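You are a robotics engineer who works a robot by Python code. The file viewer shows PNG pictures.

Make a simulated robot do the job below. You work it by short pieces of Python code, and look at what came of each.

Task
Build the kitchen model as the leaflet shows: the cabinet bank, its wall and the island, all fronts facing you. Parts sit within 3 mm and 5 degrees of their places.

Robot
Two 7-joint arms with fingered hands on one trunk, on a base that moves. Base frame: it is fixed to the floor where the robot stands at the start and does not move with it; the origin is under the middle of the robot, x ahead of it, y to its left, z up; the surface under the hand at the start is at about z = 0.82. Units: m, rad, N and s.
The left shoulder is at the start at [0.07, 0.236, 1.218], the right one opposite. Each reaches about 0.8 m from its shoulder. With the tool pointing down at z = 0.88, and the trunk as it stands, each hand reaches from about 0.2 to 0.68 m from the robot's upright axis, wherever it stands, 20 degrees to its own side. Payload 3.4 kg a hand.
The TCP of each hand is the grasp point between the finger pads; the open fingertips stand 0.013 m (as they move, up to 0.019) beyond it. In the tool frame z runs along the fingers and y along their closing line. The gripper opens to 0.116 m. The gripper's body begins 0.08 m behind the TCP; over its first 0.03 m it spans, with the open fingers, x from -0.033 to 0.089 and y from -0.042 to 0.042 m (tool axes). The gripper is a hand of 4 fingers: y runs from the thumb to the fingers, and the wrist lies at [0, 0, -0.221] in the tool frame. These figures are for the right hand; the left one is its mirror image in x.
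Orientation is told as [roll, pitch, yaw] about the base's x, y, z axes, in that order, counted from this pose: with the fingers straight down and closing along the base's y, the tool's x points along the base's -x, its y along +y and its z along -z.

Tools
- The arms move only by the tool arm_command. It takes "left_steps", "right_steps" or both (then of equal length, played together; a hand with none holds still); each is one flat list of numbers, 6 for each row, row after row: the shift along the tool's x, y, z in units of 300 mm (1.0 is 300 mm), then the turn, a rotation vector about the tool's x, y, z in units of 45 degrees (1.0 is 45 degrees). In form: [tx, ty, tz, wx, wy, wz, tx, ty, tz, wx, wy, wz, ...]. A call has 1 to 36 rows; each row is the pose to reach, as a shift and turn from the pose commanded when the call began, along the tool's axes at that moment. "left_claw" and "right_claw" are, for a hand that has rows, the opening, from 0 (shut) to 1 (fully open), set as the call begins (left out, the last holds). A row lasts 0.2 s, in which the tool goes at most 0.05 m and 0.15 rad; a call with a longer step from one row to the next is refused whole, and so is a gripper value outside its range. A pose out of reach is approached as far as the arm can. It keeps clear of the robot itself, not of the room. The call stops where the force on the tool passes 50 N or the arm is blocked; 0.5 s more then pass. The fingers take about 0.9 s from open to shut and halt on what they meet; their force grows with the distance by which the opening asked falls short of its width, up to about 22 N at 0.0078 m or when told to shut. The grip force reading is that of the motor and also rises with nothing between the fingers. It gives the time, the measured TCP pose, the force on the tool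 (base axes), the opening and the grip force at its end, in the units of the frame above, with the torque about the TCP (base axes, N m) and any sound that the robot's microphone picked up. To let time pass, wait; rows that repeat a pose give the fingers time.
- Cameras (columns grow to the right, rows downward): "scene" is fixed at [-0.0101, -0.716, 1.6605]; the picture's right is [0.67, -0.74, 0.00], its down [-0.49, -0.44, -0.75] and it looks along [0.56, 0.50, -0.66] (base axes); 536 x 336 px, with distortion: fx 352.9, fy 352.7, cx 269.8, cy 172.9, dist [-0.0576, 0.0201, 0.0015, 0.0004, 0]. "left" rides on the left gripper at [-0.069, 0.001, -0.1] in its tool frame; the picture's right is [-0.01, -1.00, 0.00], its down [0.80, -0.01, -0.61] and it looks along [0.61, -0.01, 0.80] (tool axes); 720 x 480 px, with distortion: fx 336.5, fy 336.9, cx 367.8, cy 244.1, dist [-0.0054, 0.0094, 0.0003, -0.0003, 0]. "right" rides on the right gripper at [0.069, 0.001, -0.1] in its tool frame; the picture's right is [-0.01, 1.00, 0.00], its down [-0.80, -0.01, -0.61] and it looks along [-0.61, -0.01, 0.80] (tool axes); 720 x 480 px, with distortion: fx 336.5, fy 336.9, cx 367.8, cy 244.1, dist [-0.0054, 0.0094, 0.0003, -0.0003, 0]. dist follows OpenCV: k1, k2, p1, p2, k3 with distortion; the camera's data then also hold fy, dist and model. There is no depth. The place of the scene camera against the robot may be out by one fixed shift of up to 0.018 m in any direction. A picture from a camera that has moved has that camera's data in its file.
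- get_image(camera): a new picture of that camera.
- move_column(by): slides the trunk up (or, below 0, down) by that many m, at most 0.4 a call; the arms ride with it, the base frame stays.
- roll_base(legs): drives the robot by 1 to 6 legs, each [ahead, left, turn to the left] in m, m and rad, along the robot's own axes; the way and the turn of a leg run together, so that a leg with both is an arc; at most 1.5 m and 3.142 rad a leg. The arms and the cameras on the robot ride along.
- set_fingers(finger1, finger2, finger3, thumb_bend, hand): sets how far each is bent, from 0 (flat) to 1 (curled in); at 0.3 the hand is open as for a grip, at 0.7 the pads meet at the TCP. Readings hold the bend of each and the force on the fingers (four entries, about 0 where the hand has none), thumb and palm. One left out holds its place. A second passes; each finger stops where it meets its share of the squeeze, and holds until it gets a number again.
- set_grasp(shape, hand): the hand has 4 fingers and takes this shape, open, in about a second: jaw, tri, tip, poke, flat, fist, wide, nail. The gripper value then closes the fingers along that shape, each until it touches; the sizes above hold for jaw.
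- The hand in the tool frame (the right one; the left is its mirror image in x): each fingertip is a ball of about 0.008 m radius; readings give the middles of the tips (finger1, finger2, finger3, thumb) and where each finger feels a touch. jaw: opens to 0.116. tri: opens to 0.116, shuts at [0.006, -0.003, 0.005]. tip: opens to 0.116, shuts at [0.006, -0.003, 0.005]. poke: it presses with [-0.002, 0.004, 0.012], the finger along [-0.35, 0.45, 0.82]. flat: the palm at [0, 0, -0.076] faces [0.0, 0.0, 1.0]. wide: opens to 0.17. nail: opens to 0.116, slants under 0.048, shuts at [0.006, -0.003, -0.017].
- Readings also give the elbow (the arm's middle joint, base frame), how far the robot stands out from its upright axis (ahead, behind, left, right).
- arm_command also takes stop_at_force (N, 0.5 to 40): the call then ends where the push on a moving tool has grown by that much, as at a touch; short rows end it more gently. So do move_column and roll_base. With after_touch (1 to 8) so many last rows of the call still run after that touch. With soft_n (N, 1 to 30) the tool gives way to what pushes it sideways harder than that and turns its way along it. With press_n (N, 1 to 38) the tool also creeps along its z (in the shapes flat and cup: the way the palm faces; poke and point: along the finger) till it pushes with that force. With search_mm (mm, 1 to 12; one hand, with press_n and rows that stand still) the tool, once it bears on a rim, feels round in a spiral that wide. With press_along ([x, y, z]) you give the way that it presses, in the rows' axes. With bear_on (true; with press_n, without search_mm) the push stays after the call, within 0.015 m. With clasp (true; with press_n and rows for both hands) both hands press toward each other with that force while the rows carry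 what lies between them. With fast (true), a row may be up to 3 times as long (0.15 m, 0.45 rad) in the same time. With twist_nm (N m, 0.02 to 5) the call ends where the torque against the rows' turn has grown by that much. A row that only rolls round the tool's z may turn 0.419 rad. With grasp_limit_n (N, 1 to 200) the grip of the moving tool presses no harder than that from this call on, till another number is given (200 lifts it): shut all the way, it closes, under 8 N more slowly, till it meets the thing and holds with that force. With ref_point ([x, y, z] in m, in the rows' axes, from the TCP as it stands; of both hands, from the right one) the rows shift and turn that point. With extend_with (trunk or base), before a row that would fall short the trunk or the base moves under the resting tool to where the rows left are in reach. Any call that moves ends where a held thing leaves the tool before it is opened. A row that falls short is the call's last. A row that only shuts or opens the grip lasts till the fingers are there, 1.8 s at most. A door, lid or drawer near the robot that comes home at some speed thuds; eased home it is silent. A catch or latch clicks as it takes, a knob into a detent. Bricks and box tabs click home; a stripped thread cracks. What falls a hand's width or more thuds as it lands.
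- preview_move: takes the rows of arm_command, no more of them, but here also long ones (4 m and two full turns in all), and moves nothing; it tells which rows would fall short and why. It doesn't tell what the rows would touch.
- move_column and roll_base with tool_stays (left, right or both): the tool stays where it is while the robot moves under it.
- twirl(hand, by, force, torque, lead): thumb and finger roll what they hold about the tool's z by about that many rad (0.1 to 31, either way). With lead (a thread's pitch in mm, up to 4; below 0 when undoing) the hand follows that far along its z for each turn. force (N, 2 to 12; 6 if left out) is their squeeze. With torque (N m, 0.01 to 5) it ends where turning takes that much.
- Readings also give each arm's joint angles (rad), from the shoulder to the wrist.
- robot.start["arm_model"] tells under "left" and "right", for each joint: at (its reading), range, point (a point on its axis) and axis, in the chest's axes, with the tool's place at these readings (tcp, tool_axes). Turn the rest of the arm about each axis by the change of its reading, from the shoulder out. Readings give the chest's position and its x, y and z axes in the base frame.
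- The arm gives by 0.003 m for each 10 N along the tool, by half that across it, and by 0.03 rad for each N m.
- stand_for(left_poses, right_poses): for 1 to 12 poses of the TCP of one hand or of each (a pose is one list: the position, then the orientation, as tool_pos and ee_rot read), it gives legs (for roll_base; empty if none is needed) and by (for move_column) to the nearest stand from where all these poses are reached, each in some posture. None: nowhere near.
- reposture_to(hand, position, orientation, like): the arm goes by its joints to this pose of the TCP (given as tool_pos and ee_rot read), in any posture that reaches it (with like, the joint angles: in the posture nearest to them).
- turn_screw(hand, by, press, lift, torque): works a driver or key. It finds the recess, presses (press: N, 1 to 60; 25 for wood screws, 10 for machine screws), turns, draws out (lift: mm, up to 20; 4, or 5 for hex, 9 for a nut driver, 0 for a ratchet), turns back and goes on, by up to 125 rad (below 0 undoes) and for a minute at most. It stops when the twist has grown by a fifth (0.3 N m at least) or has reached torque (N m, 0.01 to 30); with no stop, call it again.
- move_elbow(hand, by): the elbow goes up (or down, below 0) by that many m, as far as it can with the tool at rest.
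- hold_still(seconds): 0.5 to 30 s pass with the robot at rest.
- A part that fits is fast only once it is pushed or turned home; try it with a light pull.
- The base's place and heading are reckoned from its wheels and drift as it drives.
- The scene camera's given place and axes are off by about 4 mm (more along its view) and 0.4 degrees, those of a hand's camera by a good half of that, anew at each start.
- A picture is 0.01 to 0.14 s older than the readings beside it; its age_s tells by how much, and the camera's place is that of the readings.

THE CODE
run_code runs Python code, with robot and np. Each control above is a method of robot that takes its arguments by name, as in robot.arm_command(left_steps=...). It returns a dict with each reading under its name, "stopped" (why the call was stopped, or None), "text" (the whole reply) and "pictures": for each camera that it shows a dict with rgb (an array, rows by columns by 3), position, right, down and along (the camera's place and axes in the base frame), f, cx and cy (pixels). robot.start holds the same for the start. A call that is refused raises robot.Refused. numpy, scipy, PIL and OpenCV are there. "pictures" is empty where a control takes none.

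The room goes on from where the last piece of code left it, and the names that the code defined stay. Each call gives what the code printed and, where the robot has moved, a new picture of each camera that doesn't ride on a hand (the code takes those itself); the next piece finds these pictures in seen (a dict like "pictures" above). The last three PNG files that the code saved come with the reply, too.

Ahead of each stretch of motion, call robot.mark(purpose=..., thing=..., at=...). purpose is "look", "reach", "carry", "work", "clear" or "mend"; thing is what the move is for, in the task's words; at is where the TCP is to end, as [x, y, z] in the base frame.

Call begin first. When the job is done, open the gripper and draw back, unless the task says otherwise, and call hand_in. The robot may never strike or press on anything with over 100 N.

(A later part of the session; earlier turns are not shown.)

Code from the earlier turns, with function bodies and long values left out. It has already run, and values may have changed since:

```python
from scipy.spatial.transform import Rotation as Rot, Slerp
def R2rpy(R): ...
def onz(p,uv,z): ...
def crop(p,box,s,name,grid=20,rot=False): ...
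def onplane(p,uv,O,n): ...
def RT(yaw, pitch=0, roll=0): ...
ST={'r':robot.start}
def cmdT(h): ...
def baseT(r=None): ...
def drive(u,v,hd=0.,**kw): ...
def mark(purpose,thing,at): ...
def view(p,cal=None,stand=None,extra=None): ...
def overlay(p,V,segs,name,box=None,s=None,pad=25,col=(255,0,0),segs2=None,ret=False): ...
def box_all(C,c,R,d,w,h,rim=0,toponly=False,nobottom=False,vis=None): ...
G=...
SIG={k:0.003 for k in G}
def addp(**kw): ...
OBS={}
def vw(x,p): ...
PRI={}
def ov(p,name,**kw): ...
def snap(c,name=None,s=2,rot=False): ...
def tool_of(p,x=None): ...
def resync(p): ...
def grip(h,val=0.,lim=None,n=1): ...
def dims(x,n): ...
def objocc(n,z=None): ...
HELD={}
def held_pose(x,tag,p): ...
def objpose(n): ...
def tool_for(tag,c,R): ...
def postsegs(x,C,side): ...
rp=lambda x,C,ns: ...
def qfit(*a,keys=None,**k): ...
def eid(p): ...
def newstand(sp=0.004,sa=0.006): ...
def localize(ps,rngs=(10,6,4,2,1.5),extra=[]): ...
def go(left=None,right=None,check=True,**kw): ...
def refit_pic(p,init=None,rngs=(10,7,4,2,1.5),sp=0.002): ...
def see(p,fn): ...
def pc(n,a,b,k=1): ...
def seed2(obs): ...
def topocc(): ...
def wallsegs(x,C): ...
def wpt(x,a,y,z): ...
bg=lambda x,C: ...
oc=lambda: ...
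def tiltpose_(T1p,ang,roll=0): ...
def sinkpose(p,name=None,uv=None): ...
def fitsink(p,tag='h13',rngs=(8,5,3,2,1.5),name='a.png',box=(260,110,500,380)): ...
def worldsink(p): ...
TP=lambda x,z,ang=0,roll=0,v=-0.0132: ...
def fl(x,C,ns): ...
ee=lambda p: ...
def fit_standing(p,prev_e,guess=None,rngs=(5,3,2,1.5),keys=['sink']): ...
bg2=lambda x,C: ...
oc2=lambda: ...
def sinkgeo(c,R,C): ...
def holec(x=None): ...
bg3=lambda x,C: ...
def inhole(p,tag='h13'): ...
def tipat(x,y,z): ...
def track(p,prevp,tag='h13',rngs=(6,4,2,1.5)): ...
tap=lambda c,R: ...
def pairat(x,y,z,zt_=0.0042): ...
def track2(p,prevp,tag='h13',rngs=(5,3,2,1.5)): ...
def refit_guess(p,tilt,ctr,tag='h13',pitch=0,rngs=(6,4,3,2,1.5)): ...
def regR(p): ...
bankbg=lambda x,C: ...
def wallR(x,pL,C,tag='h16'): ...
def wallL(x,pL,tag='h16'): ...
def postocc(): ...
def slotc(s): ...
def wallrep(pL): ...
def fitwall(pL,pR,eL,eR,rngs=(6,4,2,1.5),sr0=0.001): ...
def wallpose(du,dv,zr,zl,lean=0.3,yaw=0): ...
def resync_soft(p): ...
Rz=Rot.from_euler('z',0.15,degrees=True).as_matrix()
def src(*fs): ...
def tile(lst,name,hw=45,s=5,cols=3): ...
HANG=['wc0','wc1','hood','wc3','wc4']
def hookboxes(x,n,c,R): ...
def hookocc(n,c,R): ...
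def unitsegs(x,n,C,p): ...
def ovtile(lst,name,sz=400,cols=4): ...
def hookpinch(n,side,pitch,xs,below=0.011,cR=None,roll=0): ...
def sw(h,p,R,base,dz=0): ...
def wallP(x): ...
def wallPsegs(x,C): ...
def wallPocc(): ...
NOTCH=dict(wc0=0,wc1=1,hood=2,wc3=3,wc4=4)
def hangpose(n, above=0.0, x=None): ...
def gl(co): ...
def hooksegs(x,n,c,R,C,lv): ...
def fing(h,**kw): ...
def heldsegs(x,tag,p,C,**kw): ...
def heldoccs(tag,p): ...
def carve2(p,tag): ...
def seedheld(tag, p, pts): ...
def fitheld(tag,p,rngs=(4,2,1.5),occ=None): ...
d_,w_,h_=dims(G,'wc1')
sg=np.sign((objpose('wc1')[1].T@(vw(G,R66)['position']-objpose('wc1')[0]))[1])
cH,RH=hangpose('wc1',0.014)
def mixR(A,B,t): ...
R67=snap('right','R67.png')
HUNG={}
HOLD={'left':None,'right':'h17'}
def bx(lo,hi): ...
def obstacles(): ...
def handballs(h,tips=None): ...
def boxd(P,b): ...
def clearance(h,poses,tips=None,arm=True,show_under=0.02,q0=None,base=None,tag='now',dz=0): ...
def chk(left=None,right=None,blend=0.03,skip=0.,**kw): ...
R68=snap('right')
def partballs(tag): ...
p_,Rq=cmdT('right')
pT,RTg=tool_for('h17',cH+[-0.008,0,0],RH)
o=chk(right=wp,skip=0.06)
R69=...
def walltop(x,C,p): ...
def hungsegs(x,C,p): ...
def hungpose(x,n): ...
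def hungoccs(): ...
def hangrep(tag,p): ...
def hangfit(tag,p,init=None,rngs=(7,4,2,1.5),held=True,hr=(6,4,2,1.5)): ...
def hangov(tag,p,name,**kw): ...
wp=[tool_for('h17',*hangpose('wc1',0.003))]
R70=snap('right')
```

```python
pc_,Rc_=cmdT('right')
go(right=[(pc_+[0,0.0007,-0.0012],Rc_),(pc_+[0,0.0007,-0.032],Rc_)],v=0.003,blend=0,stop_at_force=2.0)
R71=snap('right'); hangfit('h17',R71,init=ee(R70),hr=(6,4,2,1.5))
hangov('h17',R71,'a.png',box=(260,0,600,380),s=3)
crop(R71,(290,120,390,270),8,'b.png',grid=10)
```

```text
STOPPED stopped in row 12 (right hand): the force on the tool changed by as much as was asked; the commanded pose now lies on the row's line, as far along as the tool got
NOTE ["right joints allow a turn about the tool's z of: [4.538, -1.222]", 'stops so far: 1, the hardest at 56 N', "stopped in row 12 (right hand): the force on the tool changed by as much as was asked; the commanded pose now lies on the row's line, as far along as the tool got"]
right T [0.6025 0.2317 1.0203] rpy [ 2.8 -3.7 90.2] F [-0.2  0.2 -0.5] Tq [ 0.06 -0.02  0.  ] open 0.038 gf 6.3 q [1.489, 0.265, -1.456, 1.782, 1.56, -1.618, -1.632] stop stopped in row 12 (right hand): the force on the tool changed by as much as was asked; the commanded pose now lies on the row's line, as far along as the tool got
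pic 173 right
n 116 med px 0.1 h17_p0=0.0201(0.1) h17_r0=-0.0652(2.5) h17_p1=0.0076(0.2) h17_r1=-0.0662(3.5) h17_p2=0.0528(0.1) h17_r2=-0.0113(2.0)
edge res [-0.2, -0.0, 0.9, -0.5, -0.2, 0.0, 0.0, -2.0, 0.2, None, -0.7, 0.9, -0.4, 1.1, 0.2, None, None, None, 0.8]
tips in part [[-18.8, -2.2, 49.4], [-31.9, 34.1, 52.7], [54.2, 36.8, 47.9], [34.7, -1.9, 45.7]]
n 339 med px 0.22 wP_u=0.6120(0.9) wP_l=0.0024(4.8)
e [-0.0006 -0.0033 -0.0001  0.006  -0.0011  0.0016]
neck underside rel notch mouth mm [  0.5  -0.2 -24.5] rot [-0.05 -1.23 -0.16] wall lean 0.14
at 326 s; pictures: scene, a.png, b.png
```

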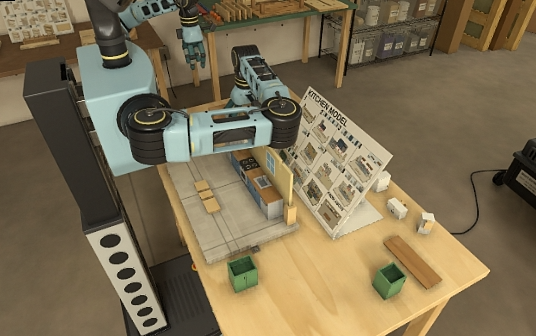

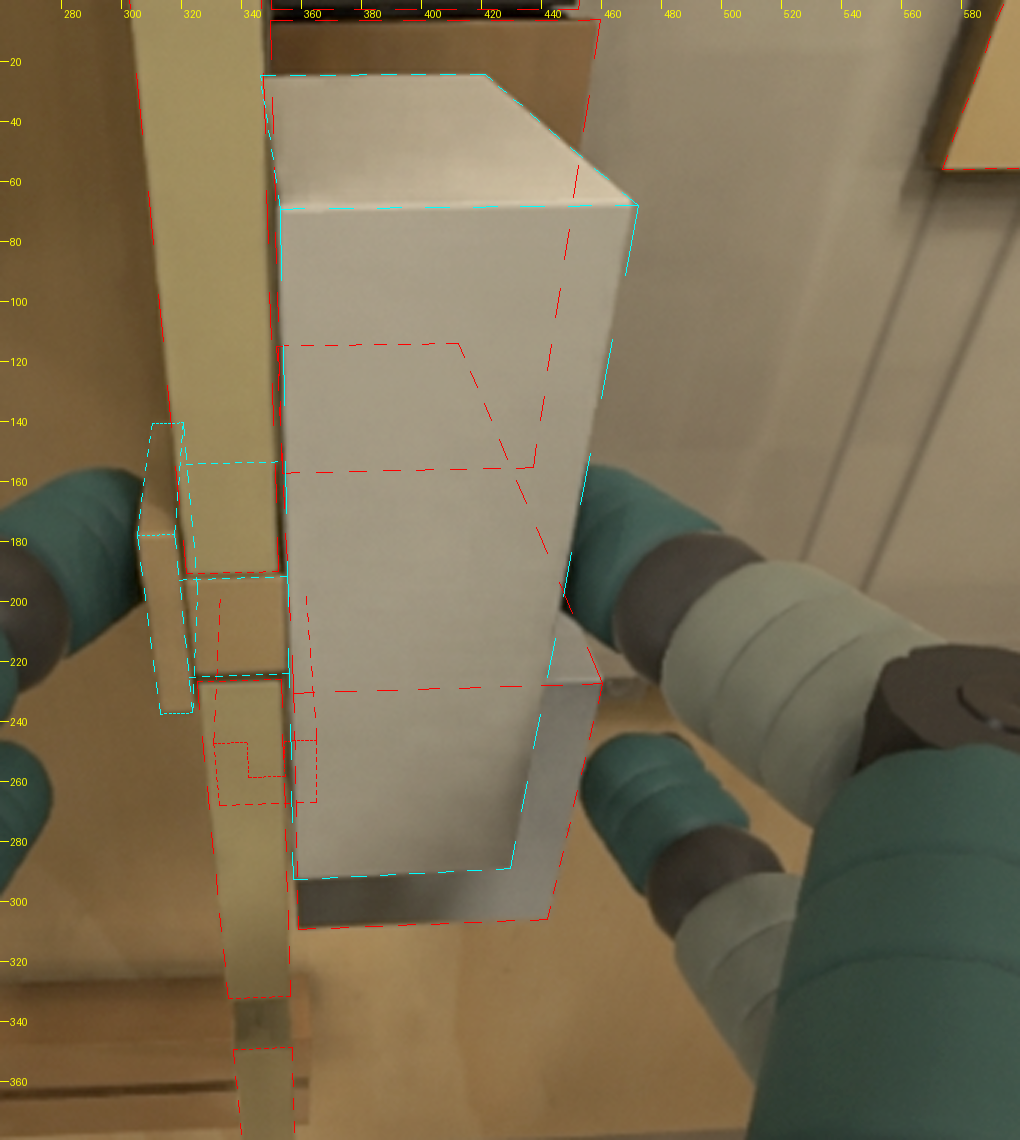

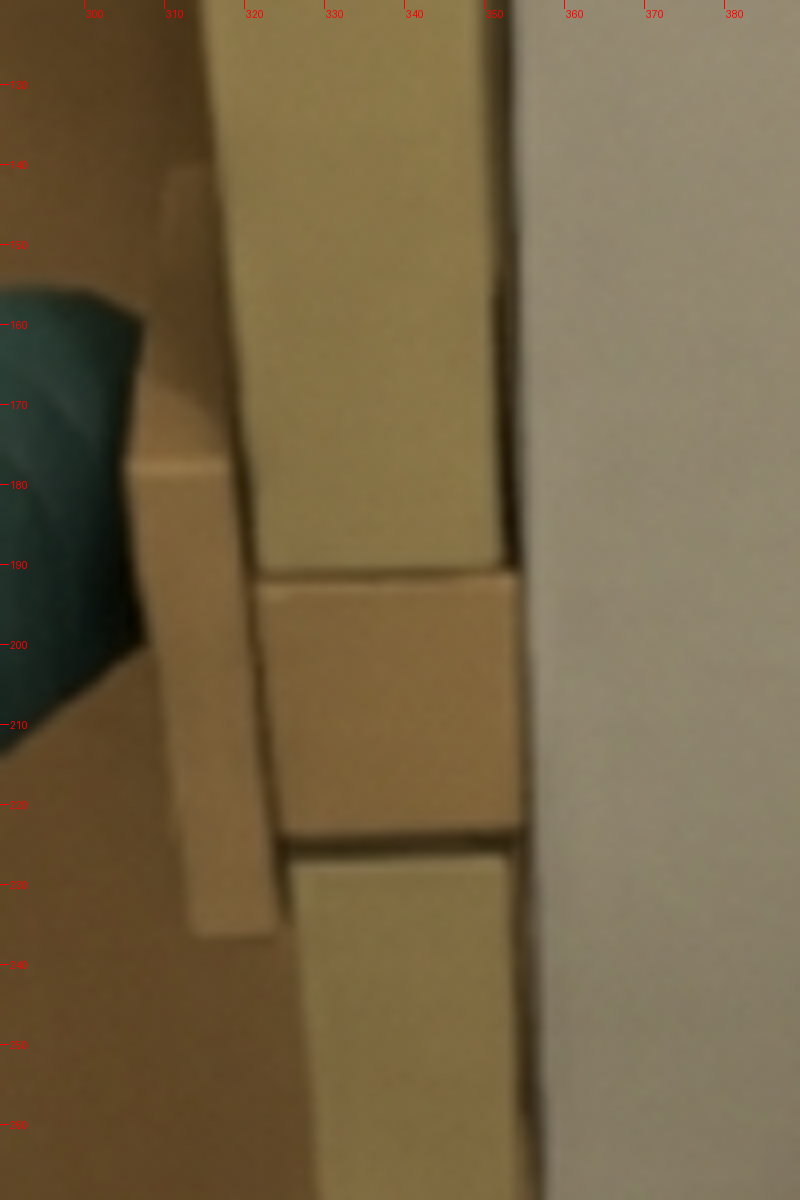

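```python
def sethung(n,h):
    HUNG[n]=1; HOLD[h]=None
    for i in range(3): addp(**{f'{n}H_p{i}':(0.,0.001),f'{n}H_r{i}':(0.,0.02)}); PRI[f'{n}H_p{i}']=0.; PRI[f'{n}H_r{i}']=0.
G['wall_nd']=0.0252
def basenow(): b,a=baseT(); return (b[0],b[1],np.degrees(a))
def ride(pose,b0,b1):
    p,R=pose; A=Rz(np.radians(b1[2]-b0[2])); return np.r_[b1[:2],0]+A@(np.array(p)-np.r_[b0[:2],0]),A@R
def arc(b0,b1,n=40):
    a=np.radians(b0[2]); t=np.radians(b1[2]-b0[2]); d=(Rz(a).T@np.r_[np.subtract(b1[:2],b0[:2]),0])[:2]
    Vm=lambda t:np.array([[np.sin(t),-(1-np.cos(t))],[1-np.cos(t),np.sin(t)]])/t if abs(t)>1e-6 else np.eye(2)
    d=np.linalg.solve(Vm(t),d); return [tuple(np.array(b0[:2])+Rz(a)[:2,:2]@Vm(t*s)@d*s)+(b0[2]+np.degrees(t*s),) for s in np.linspace(0,1,n)]
def chkdrive(b1,poses=None,b0=None,**kw):
    b0=b0 or basenow()
    for h in ('left','right'):
        ps=(poses or {}).get(h,cmdT(h)); clearance(h,[ride(ps,b0,b) for b in arc(b0,b1)],arm=False,show_under=0.04,**kw)
A_=(0.325,-0.10,15)
after=(np.array([0.87,-0.27,1.09]),RT(89,-25)); before=ride(after,A_,basenow()); print(before[0],np.degrees(R2rpy(before[1])))
chkdrive(A_,{'right':before},tag=None)
S9=snap('scene'); V=vw(G,S9) if False else None
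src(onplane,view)
crop(S9,(60,40,260,240),5,'a.png')
```

```text
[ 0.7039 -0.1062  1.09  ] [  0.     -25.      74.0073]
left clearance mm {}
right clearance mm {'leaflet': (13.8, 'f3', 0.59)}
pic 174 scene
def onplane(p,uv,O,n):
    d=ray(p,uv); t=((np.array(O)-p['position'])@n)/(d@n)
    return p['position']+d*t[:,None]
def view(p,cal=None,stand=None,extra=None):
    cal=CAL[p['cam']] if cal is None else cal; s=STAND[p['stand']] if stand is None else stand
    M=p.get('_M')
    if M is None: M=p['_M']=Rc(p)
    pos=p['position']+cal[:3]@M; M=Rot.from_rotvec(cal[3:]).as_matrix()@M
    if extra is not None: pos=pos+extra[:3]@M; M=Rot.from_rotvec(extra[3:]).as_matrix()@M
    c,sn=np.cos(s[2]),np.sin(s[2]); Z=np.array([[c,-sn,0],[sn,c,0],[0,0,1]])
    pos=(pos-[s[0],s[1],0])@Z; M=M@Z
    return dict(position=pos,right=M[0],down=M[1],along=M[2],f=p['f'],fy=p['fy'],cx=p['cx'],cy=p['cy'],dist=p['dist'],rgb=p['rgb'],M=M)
at 326 s; pictures: a.png
```

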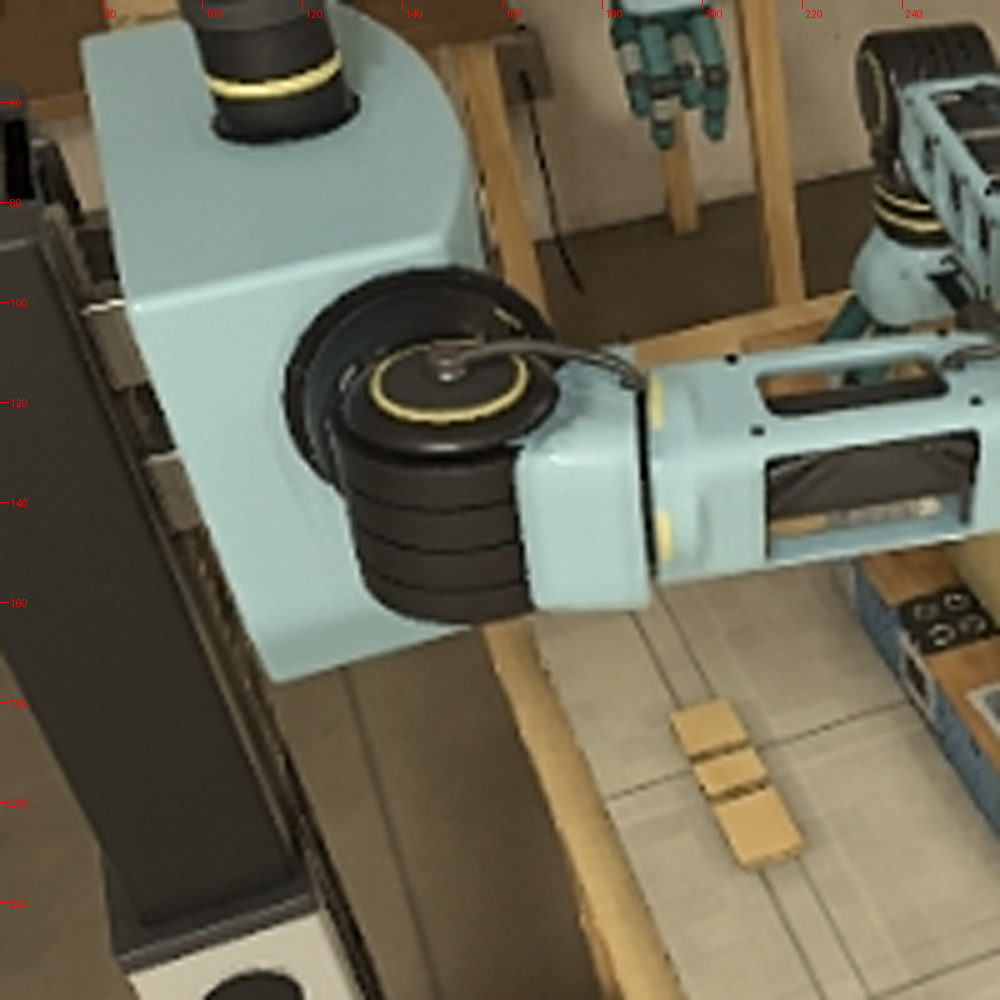

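```python
V=view(S9); b=basenow(); print(b)
for vv in (0.12,0.14):
    X=onplane(V,np.array([[114.5,176.],[86,101],[149,90],[160,164]]),[0,b[1]-vv,0],np.array([0,1.,0])); print(vv,(X-[b[0],b[1],0]).round(3))
for vv in (0.07,0.09):
    X=onplane(V,np.array([[121.,215],[68,86],[82,230],[134,238]]),[0,b[1]-vv,0],np.array([0,1.,0])); print('col',vv,(X-[b[0],b[1],0]).round(3))
print(objocc('green2'))
```

```text
(np.float64(0.2213938197922253), np.float64(0.19901055674615317), np.float64(0.007260277961158849))
0.12 [[-0.027 -0.12   1.08 ]
 [-0.027 -0.12   1.292]
 [ 0.104 -0.12   1.284]
 [ 0.086 -0.12   1.076]]
0.14 [[-0.026 -0.14   1.095]
 [-0.025 -0.14   1.302]
 [ 0.102 -0.14   1.295]
 [ 0.085 -0.14   1.092]]
col 0.07 [[-0.054 -0.07   0.898]
 [-0.054 -0.07   1.31 ]
 [-0.165 -0.07   0.889]
 [-0.045 -0.07   0.786]]
col 0.09 [[-0.051 -0.09   0.917]
 [-0.052 -0.09   1.319]
 [-0.16  -0.09   0.908]
 [-0.043 -0.09   0.808]]
(array([ 0.4114, -0.1871,  0.8568]), array([[ 0.0394, -0.9992,  0.    ],
       [ 0.9992,  0.0394,  0.    ],
       [ 0.    ,  0.    ,  1.    ]]), array([0.0248, 0.0317, 0.0359]))
at 326 s; pictures: none, as the robot has not moved
```

```python
A_=(0.302,-0.09,20)
print(max(b[0]+(Rz(np.radians(b[2]))@[-0.045,-0.09,0])[0] for b in arc(basenow(),A_)))
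after=(np.array([0.88,-0.27,1.11]),RT(89,-25)); before=ride(after,A_,basenow()); print(before[0])
chkdrive(A_,{'right':before},tag=None)
mark('clear','tall two-door wall cabinet',before[0])
grip('right',0.6); sethung('wc1','right')
pc_,Rc_=cmdT('right')
wp=[(pc_+[0,0,0.085],Rc_),before]
o=chk(right=wp,skip=0.1)
go(right=wp,v=0.045,w=0.14,blend=0.04)
R72=snap('right','R72.png')
```

```text
0.2904956449639443
[ 0.703  -0.1678  1.11  ]
left clearance mm {}
right clearance mm {}
right T [0.6022 0.2318 1.0204] rpy [ 2.8 -3.7 90.2] F [-0.5  0.5  0.9] Tq [-0.01 -0.    0.  ] open 0.0698 gf 0.0 q [1.487, 0.267, -1.456, 1.784, 1.56, -1.618, -1.632] stop None
tips [[0.0189, 0.0401, 0.0051], [-0.019, 0.0501, 0.0057], [-0.0187, -0.0522, 0.0044], [0.0183, -0.0376, 0.0049]] ff [0.0, 0.1, 0.0, 0.1, 0.0, 0.0]
right clearance mm {}
NOTE ["right joints allow a turn about the tool's z of: [5.411, -0.524]", 'stops so far: 1, the hardest at 56 N']
right T [ 0.7043 -0.1663  1.1117] rpy [  0.2 -24.9  68.9] F [ 1.2 -0.6  0.8] Tq [-0.01 -0.    0.01] open 0.0705 gf 0.1 q [1.321, 1.351, -1.033, 1.627, 1.88, -1.599, -2.457] stop None
pic 175 right
at 330 s; pictures: scene, R72.png
```

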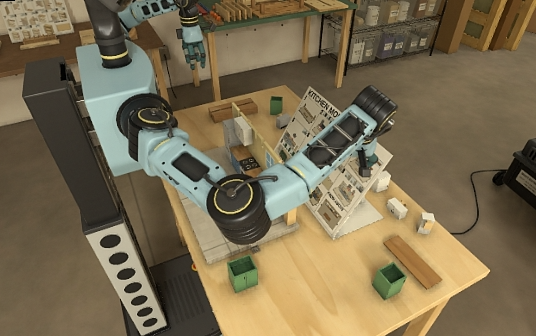

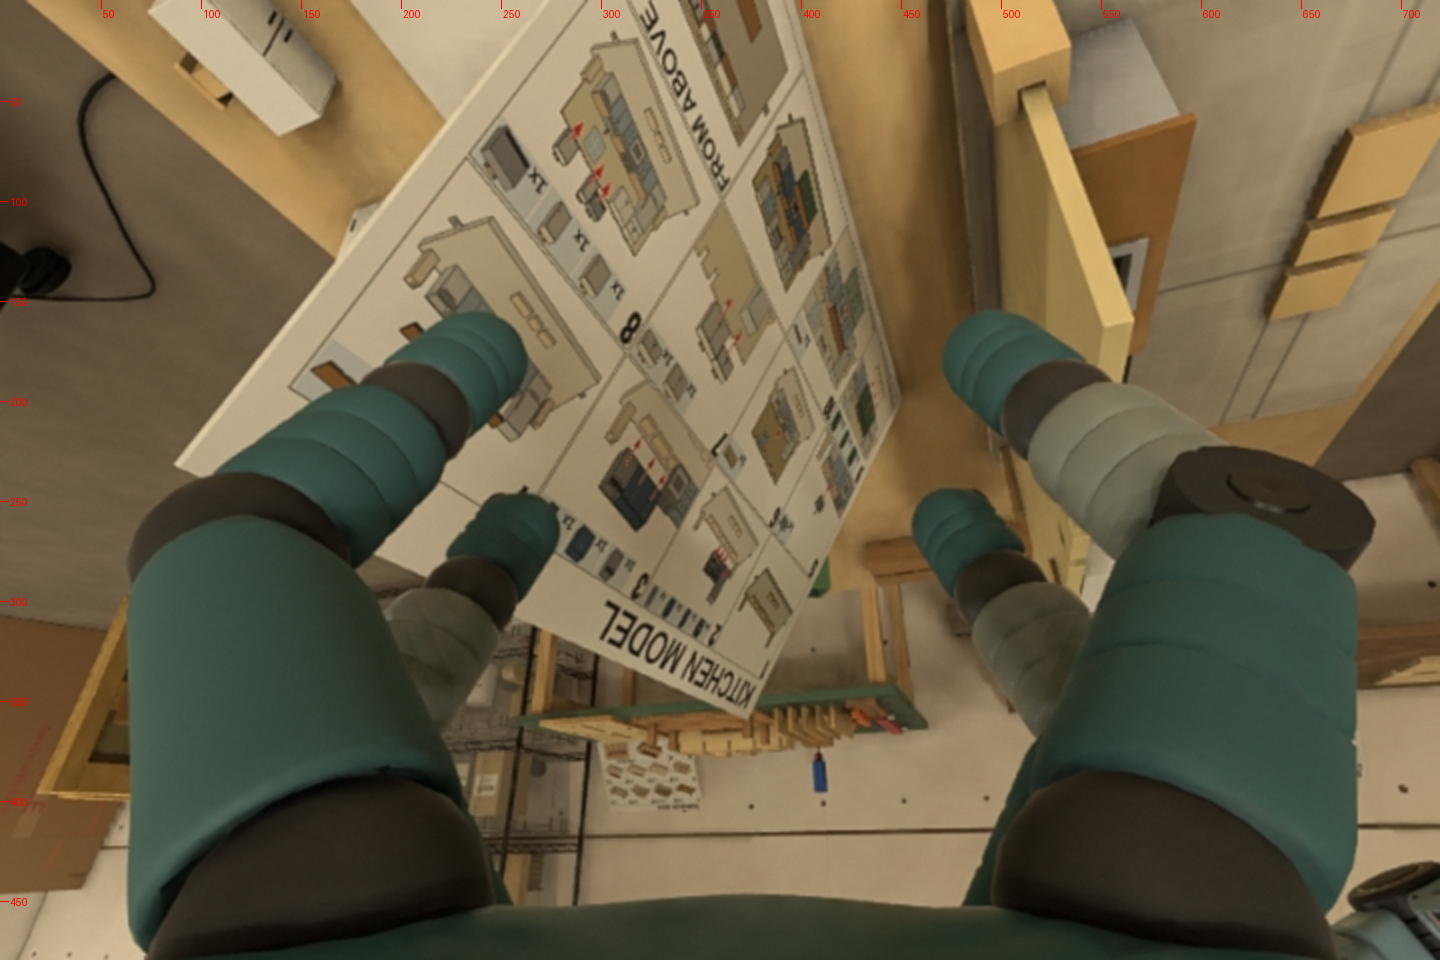

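```python
def boxedges(b):
    c,R,hf=b; P=lambda s:c+R@(hf*s); S=[]
    for ax in range(3):
        for a in (1,-1):
            for e in (1,-1):
                s=np.array([a,e],float); S.append((P(np.insert(s,ax,1)),P(np.insert(s,ax,-1))))
    return S
O_=obstacles(); overlay(R72,vw(G,R72),boxedges(O_['leaflet'])+boxedges(O_['prop']),'a.png',box=(0,0,720,480),s=2)
pg,Rg=hookpinch('wc0',1,-25,0.019,below=0.012)
mark('reach','short two-door wall cabinet',pg)
drive(*A_); newstand(0.008,0.012)
R73=snap('right','R73.png'); L82=snap('left','L82.png')
```

```text
base (array([ 0.3055, -0.0844]), 0.3581267157550322) None
pic 176 right
pic 177 left
at 333 s; pictures: scene, a.png, R73.png, L82.png
```

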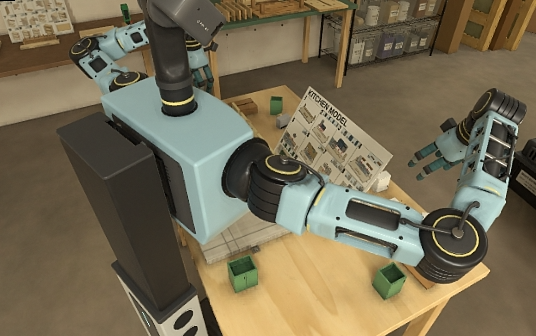

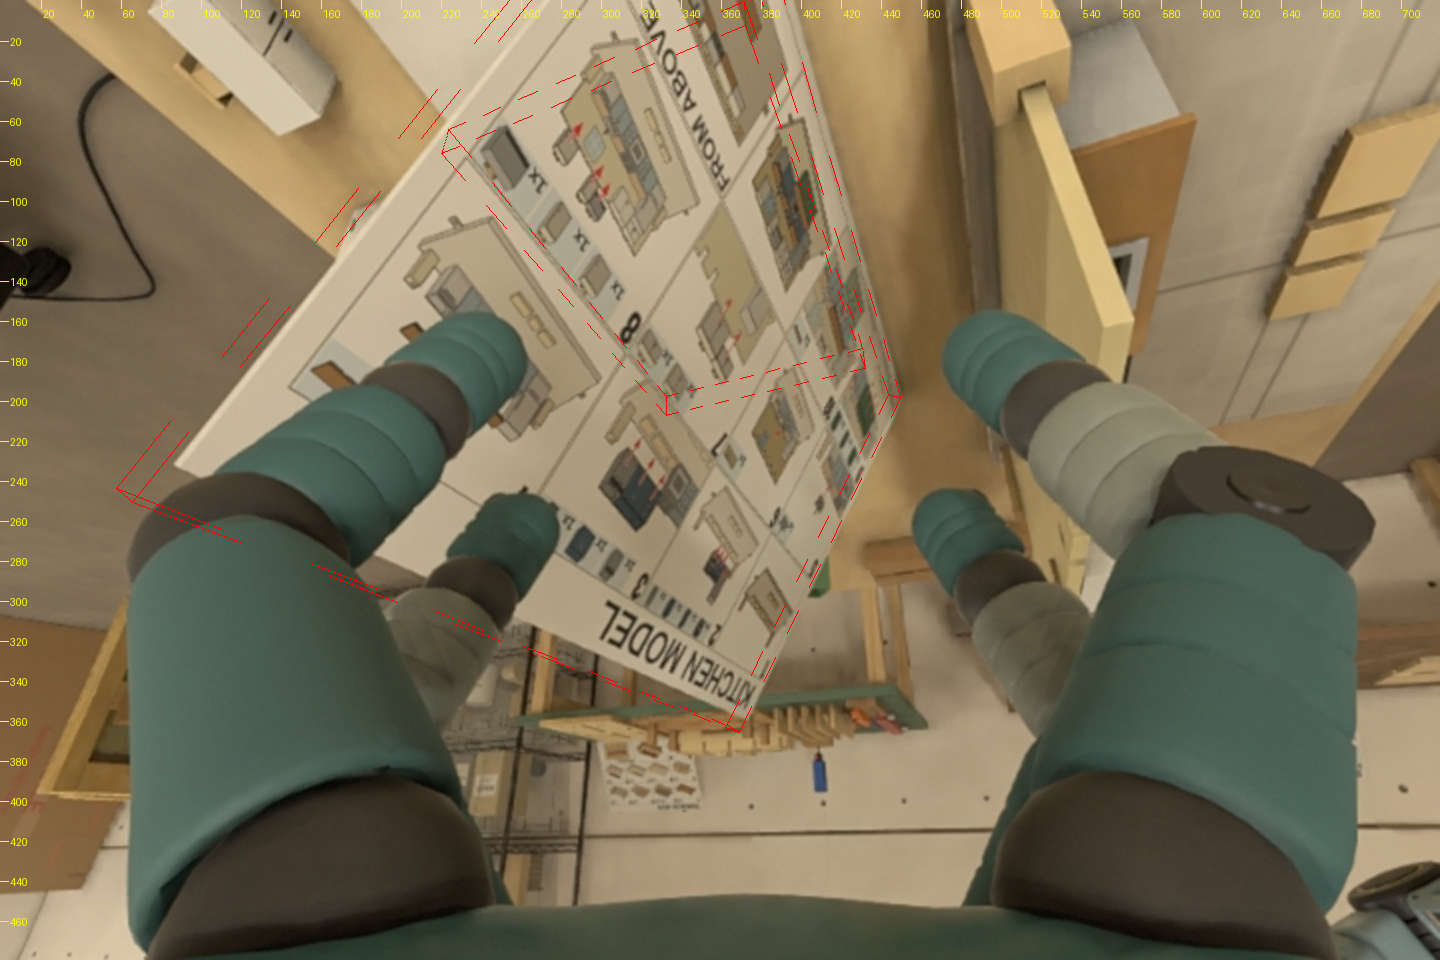

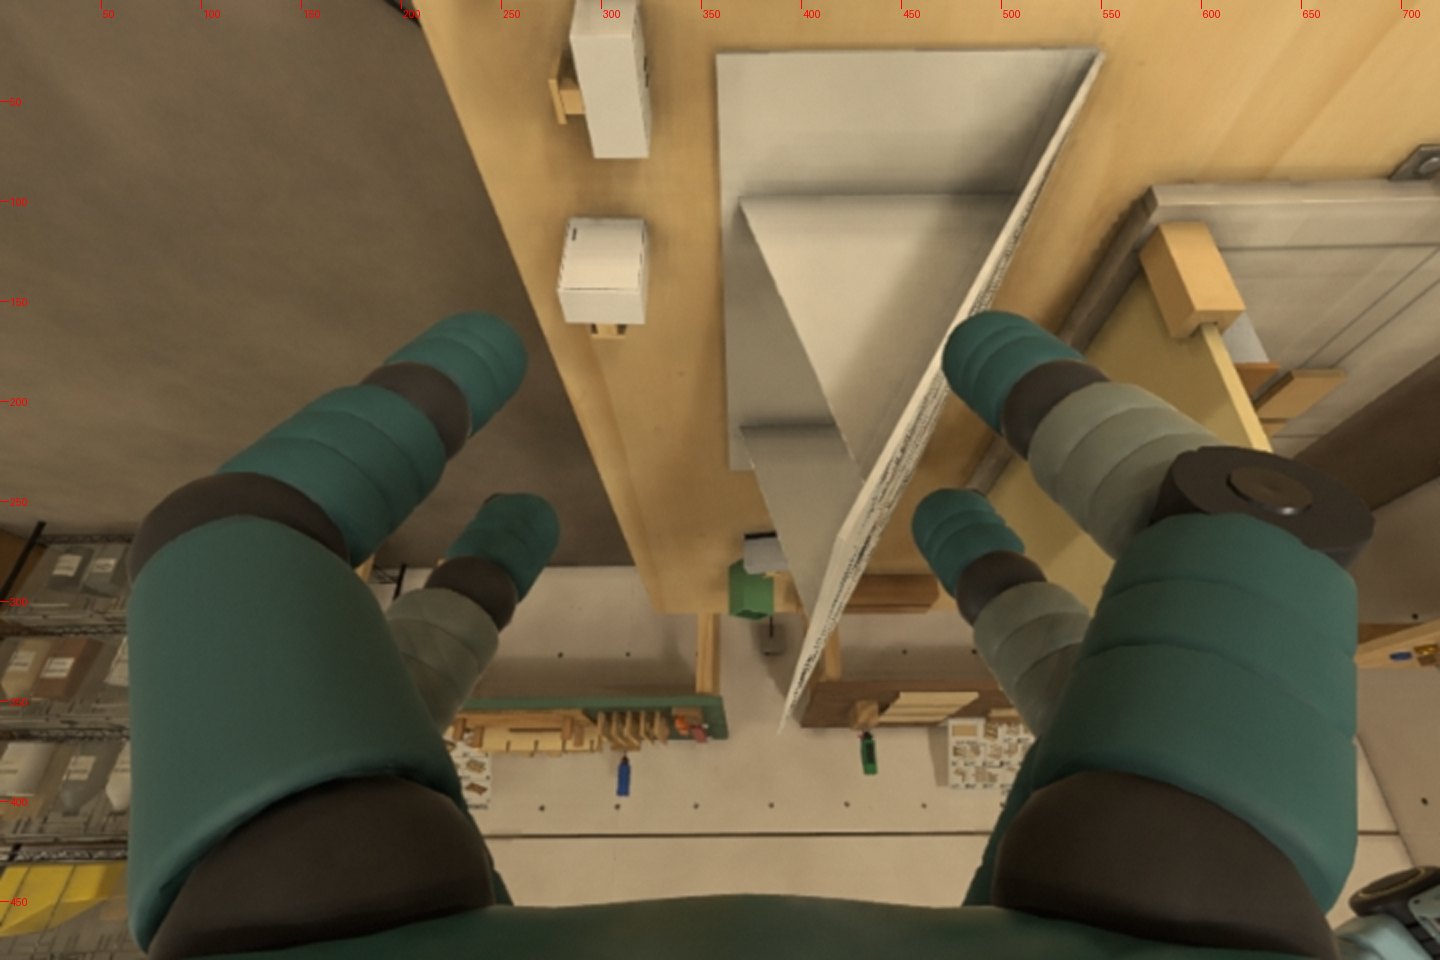

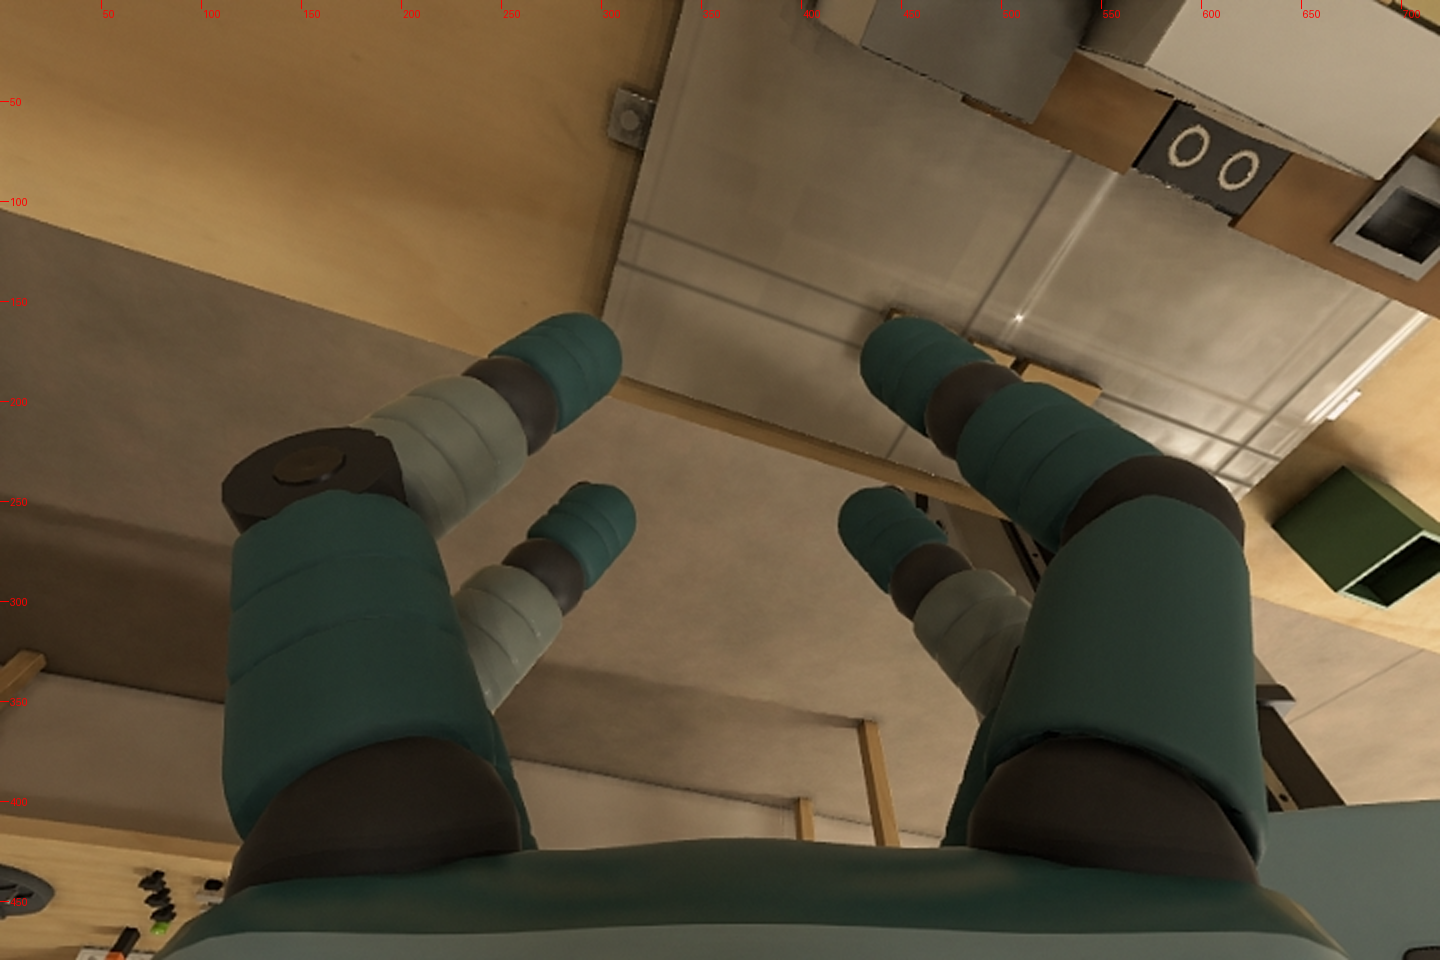

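```python
see(R73,lambda x,C:unitsegs(x,'wc0',C,R73)+unitsegs(x,'wc4',C,R73)+postsegs(x,C,'r')); R73['occ']=lambda:[objocc('wc0'),objocc('wc4'),wallPocc()]
see(L82,lambda x,C:bankbg(x,C)+rp(x,C,['green2'])); L82['occ']=lambda:oc2()+hungoccs()+[objocc('green2')]
seed2([(R73,(objpose('wc4')[0]+objpose('wc4')[1]@[-G['wc4_d']/2,-G['wc4_w']/2,G['wc4_h']])[None],(278.5,145)),(R73,(objpose('wc0')[0]+objpose('wc0')[1]@[-G['wc0_d']/2,G['wc0_w']/2,G['wc0_h']])[None],(324.5,78.5)),(L82,pc('fridge',-1,-1)[None],(515,61))])
localize([R73,L82],rngs=(5,3,2,1.5))
ov(R73,'a.png',box=(250,0,650,250),s=3); ov(L82,'b.png',box=(380,0,720,320),s=3)
V=vw(G,R73); print(onz(V,np.array([[369.5,98],[369.5,213],[357.5,27],[551,25]]),G['zt']+0.003))
```

```text
[ 0.0034  0.0002 -0.3658] [-0.2 -0.6 -0.4 -0.  -0.4  0.1]
n 632 med px 0.23
stand 9 tool shift mm [ 0.6 -8.   0. ] dheading deg 0.16
[[ 0.8779 -0.097   0.8238]
 [ 0.8823  0.155   0.8238]
 [ 0.8883 -0.1798  0.8238]
 [ 0.6967 -0.1766  0.8238]]
at 333 s; pictures: a.png, b.png
```

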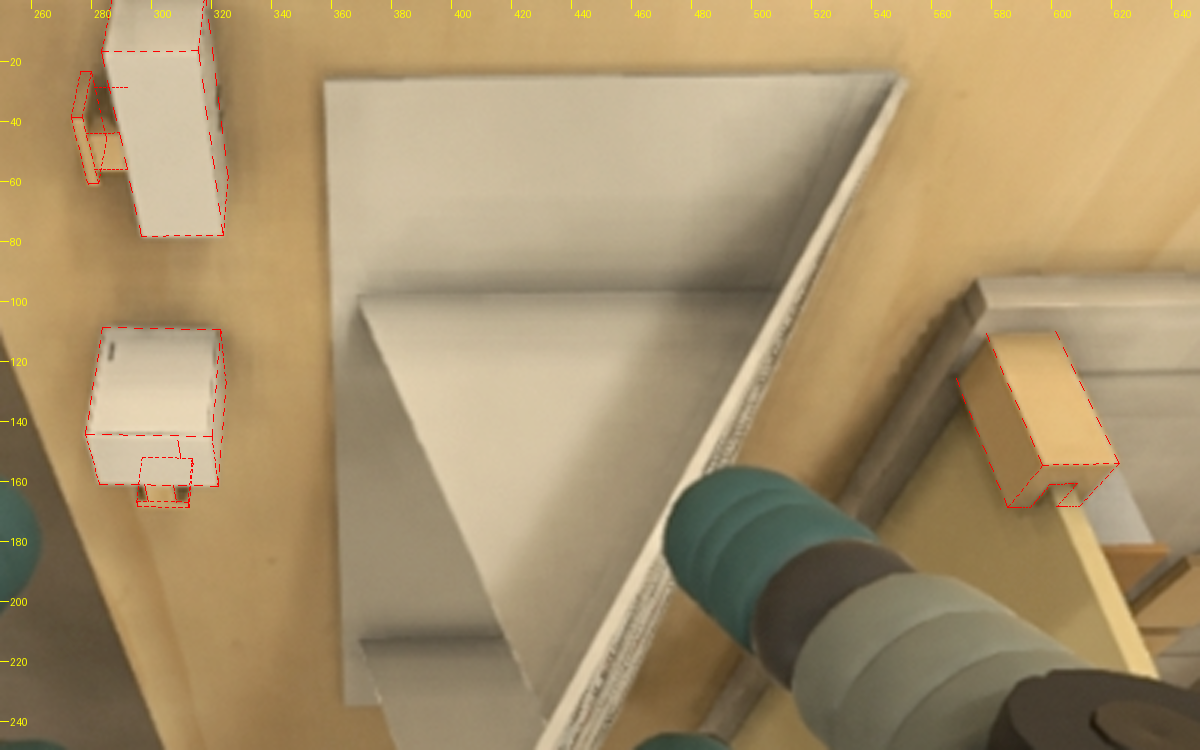

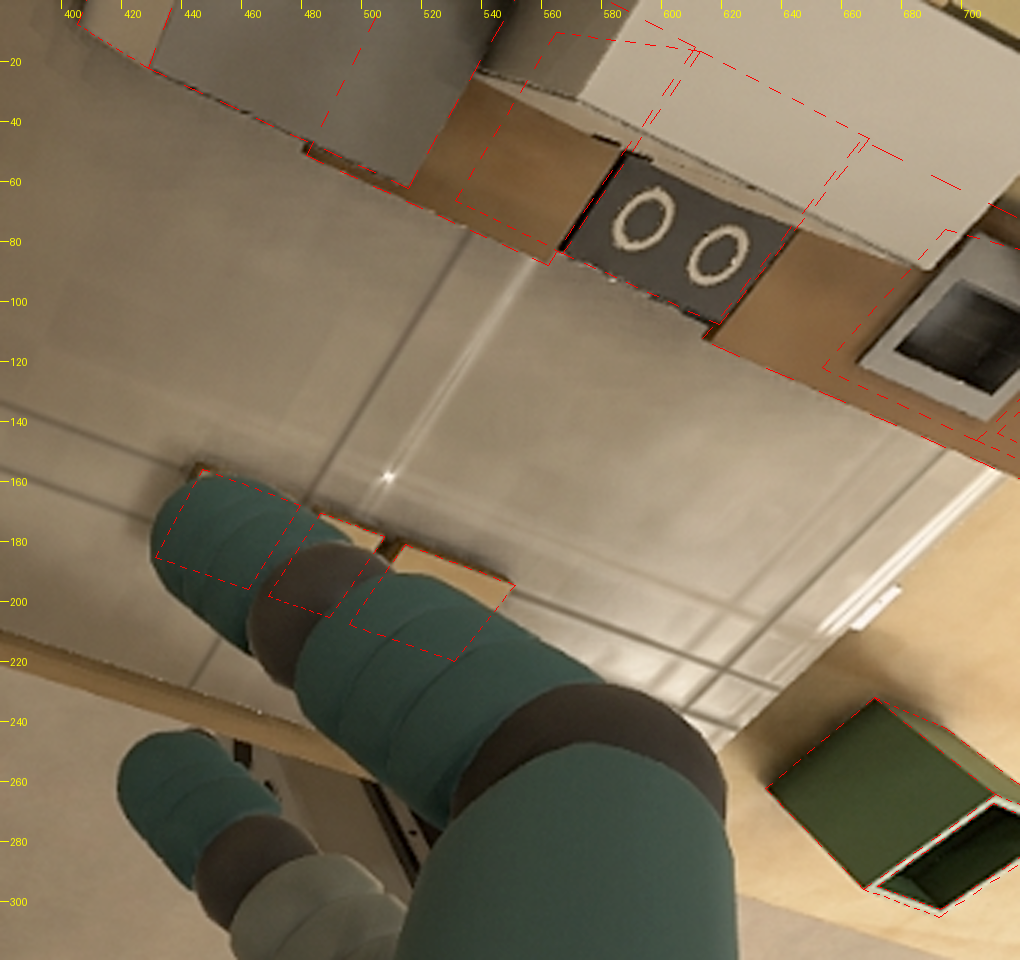

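```python
_obs0=obstacles
def obstacles():
    O_=_obs0(); O_['prop']=bx([0.70,-0.18,0.82],[0.89,0.25,0.825]); O_['prop2']=bx([0.76,-0.101,0.82],[0.88,-0.091,0.92]); O_['prop3']=bx([0.80,-0.101,0.92],[0.862,-0.091,1.03]); return O_
pg,Rg=hookpinch('wc0',1,-27,0.019,below=0.011)
hv=pg-Rg[:,2]*0.045
wp=[(np.array([0.935,-0.255,1.0]),Rg),(hv,Rg)]
chk(right=wp+[(pg,Rg)],show_under=0.05)
go(right=wp,v=0.04,blend=0.04,hold=1)
R74=snap('right')
def pickfit(p,n,others,init=None,rngs=(10,7,4,2,1.5)):
    see(p,lambda x,C:sum([unitsegs(x,m,C,p) if m in HANG else rp(x,C,[m]) for m in [n]+others],[])); p['occ']=lambda:[objocc(m) for m in [n]+others]+(hookocc(n,*objpose(n))[1:] if n in HANG else [])
    refit_pic(p,init=init,rngs=rngs)
pickfit(R74,'wc0',['wc4']); ov(R74,'a.png',box=(200,0,550,330),s=3)
```

```text
right clearance mm {'wc3': (4.8, 'palm', 1.0), 'wc3hook': (8.9, 'palm', 1.0), 'prop': (11.9, 'f1', 1.0), 'table': (12.0, 'f1', 1.0), 'wc0hook': (13.0, 'f4', 0.96), 'wc0': (13.5, 'f1', 1.0), 'prop2': (37.5, 'f2', 1.0)}
NOTE ["right joints allow a turn about the tool's z of: [5.76, -0.349]", 'stops so far: 1, the hardest at 56 N']
right T [ 0.945  -0.1839  0.8958] rpy [  0.1 -26.8  89.2] F [-0.   0.1 -0.4] Tq [-0.04  0.    0.04] open 0.0704 gf 0.0 q [1.058, 0.937, -1.203, 1.199, 1.733, -1.169, -2.669] stop None
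pic 178 right
n 464 med px 0.29
e [-0.0008, 0.0001, -0.001, -0.0025, -0.0028, 0.0015]
at 335 s; pictures: scene, a.png
```

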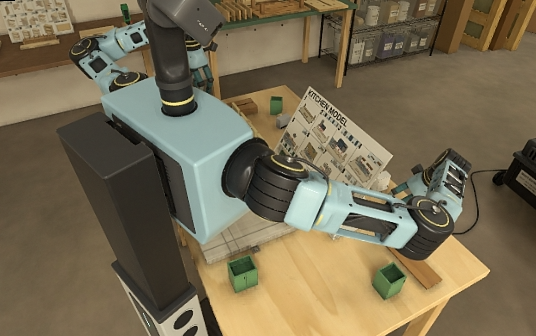

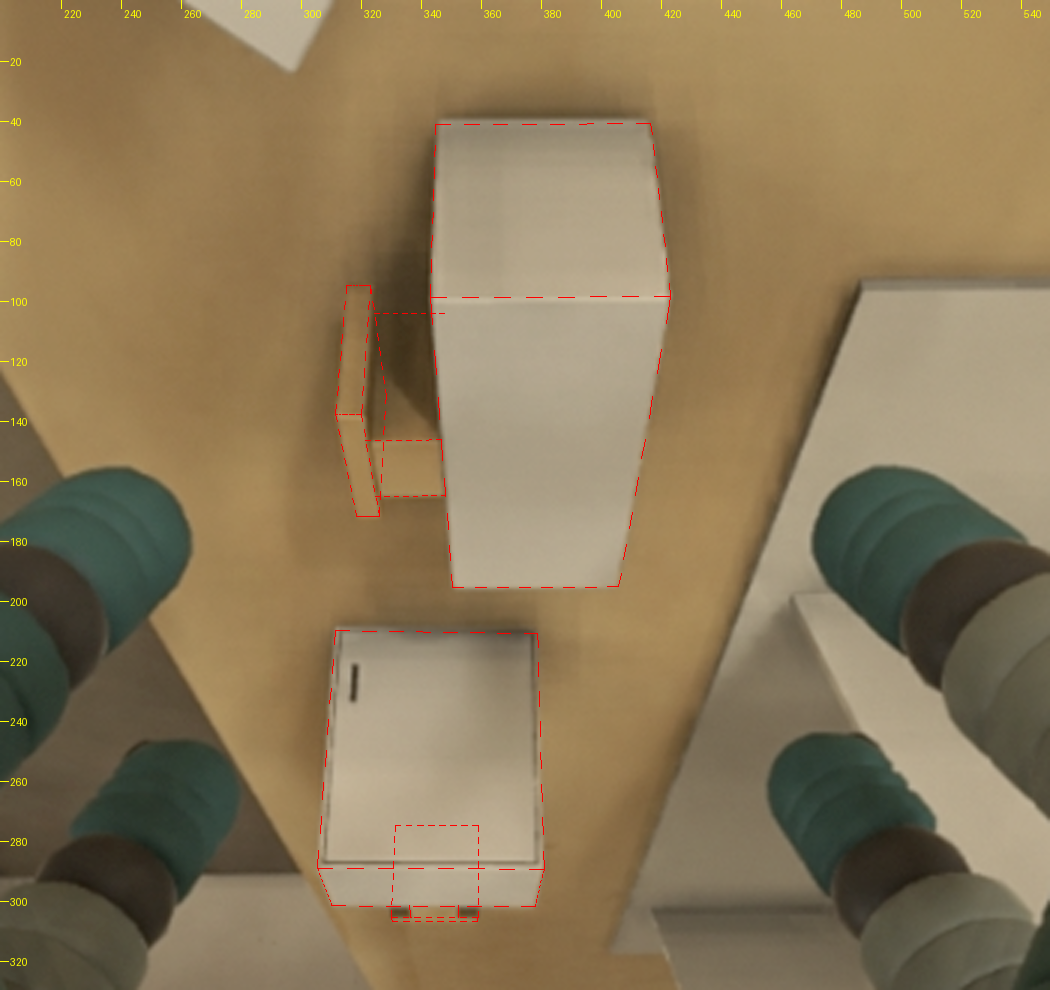

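```python
resync(R74)
pg,Rg=hookpinch('wc0',1,-22,0.0205,below=0.011)
chk(right=[(pg,Rg)],show_under=0.05)
go(right=[(pg,Rg)],v=0.022,hold=1,right_claw=0.52,stop_at_force=4)
R75=snap('right'); pickfit(R75,'wc0',['wc4'],init=ee(R74),rngs=(6,4,2,1.5))
t_,Rt_=tool_of(R75); print('tool minus wanted',((t_-pg)*1000).round(1),np.degrees(Rot.from_matrix(Rg.T@Rt_).as_rotvec()).round(2))
ov(R75,'a.png',box=(200,0,550,330),s=3)
```

```text
tool by camera [ 0.9456 -0.1847  0.8955] [  0.09 -26.7   89.25]
right clearance mm {'prop': (12.3, 'f1', 1.0), 'table': (12.4, 'f1', 1.0), 'wc0hook': (13.0, 'f4', 1.0), 'wc3': (13.2, 'palm', 1.0), 'wc0': (13.4, 'f1', 0.75), 'wc3hook': (19.8, 'palm', 1.0), 'prop2': (35.2, 'f2', 1.0), 'leaflet': (42.9, 'arm', 1.0)}
NOTE ["right joints allow a turn about the tool's z of: [5.585, -0.349]", 'stops so far: 1, the hardest at 56 N']
right T [ 0.9459 -0.1563  0.855 ] rpy [ -0.3 -22.4  89.1] F [ 0.2 -0.6  0.3] Tq [-0.03  0.01 -0.04] open 0.0606 gf 0.0 q [1.049, 0.808, -1.253, 1.112, 1.621, -1.124, -2.606] stop None
pic 179 right
n 472 med px 0.48
e [-0.0007, -0.0013, -0.0011, 0.0019, -0.0011, 0.001]
tool minus wanted [0.1 0.7 1.2] [ 0.4  -0.62  0.01]
at 337 s; pictures: scene, a.png
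```

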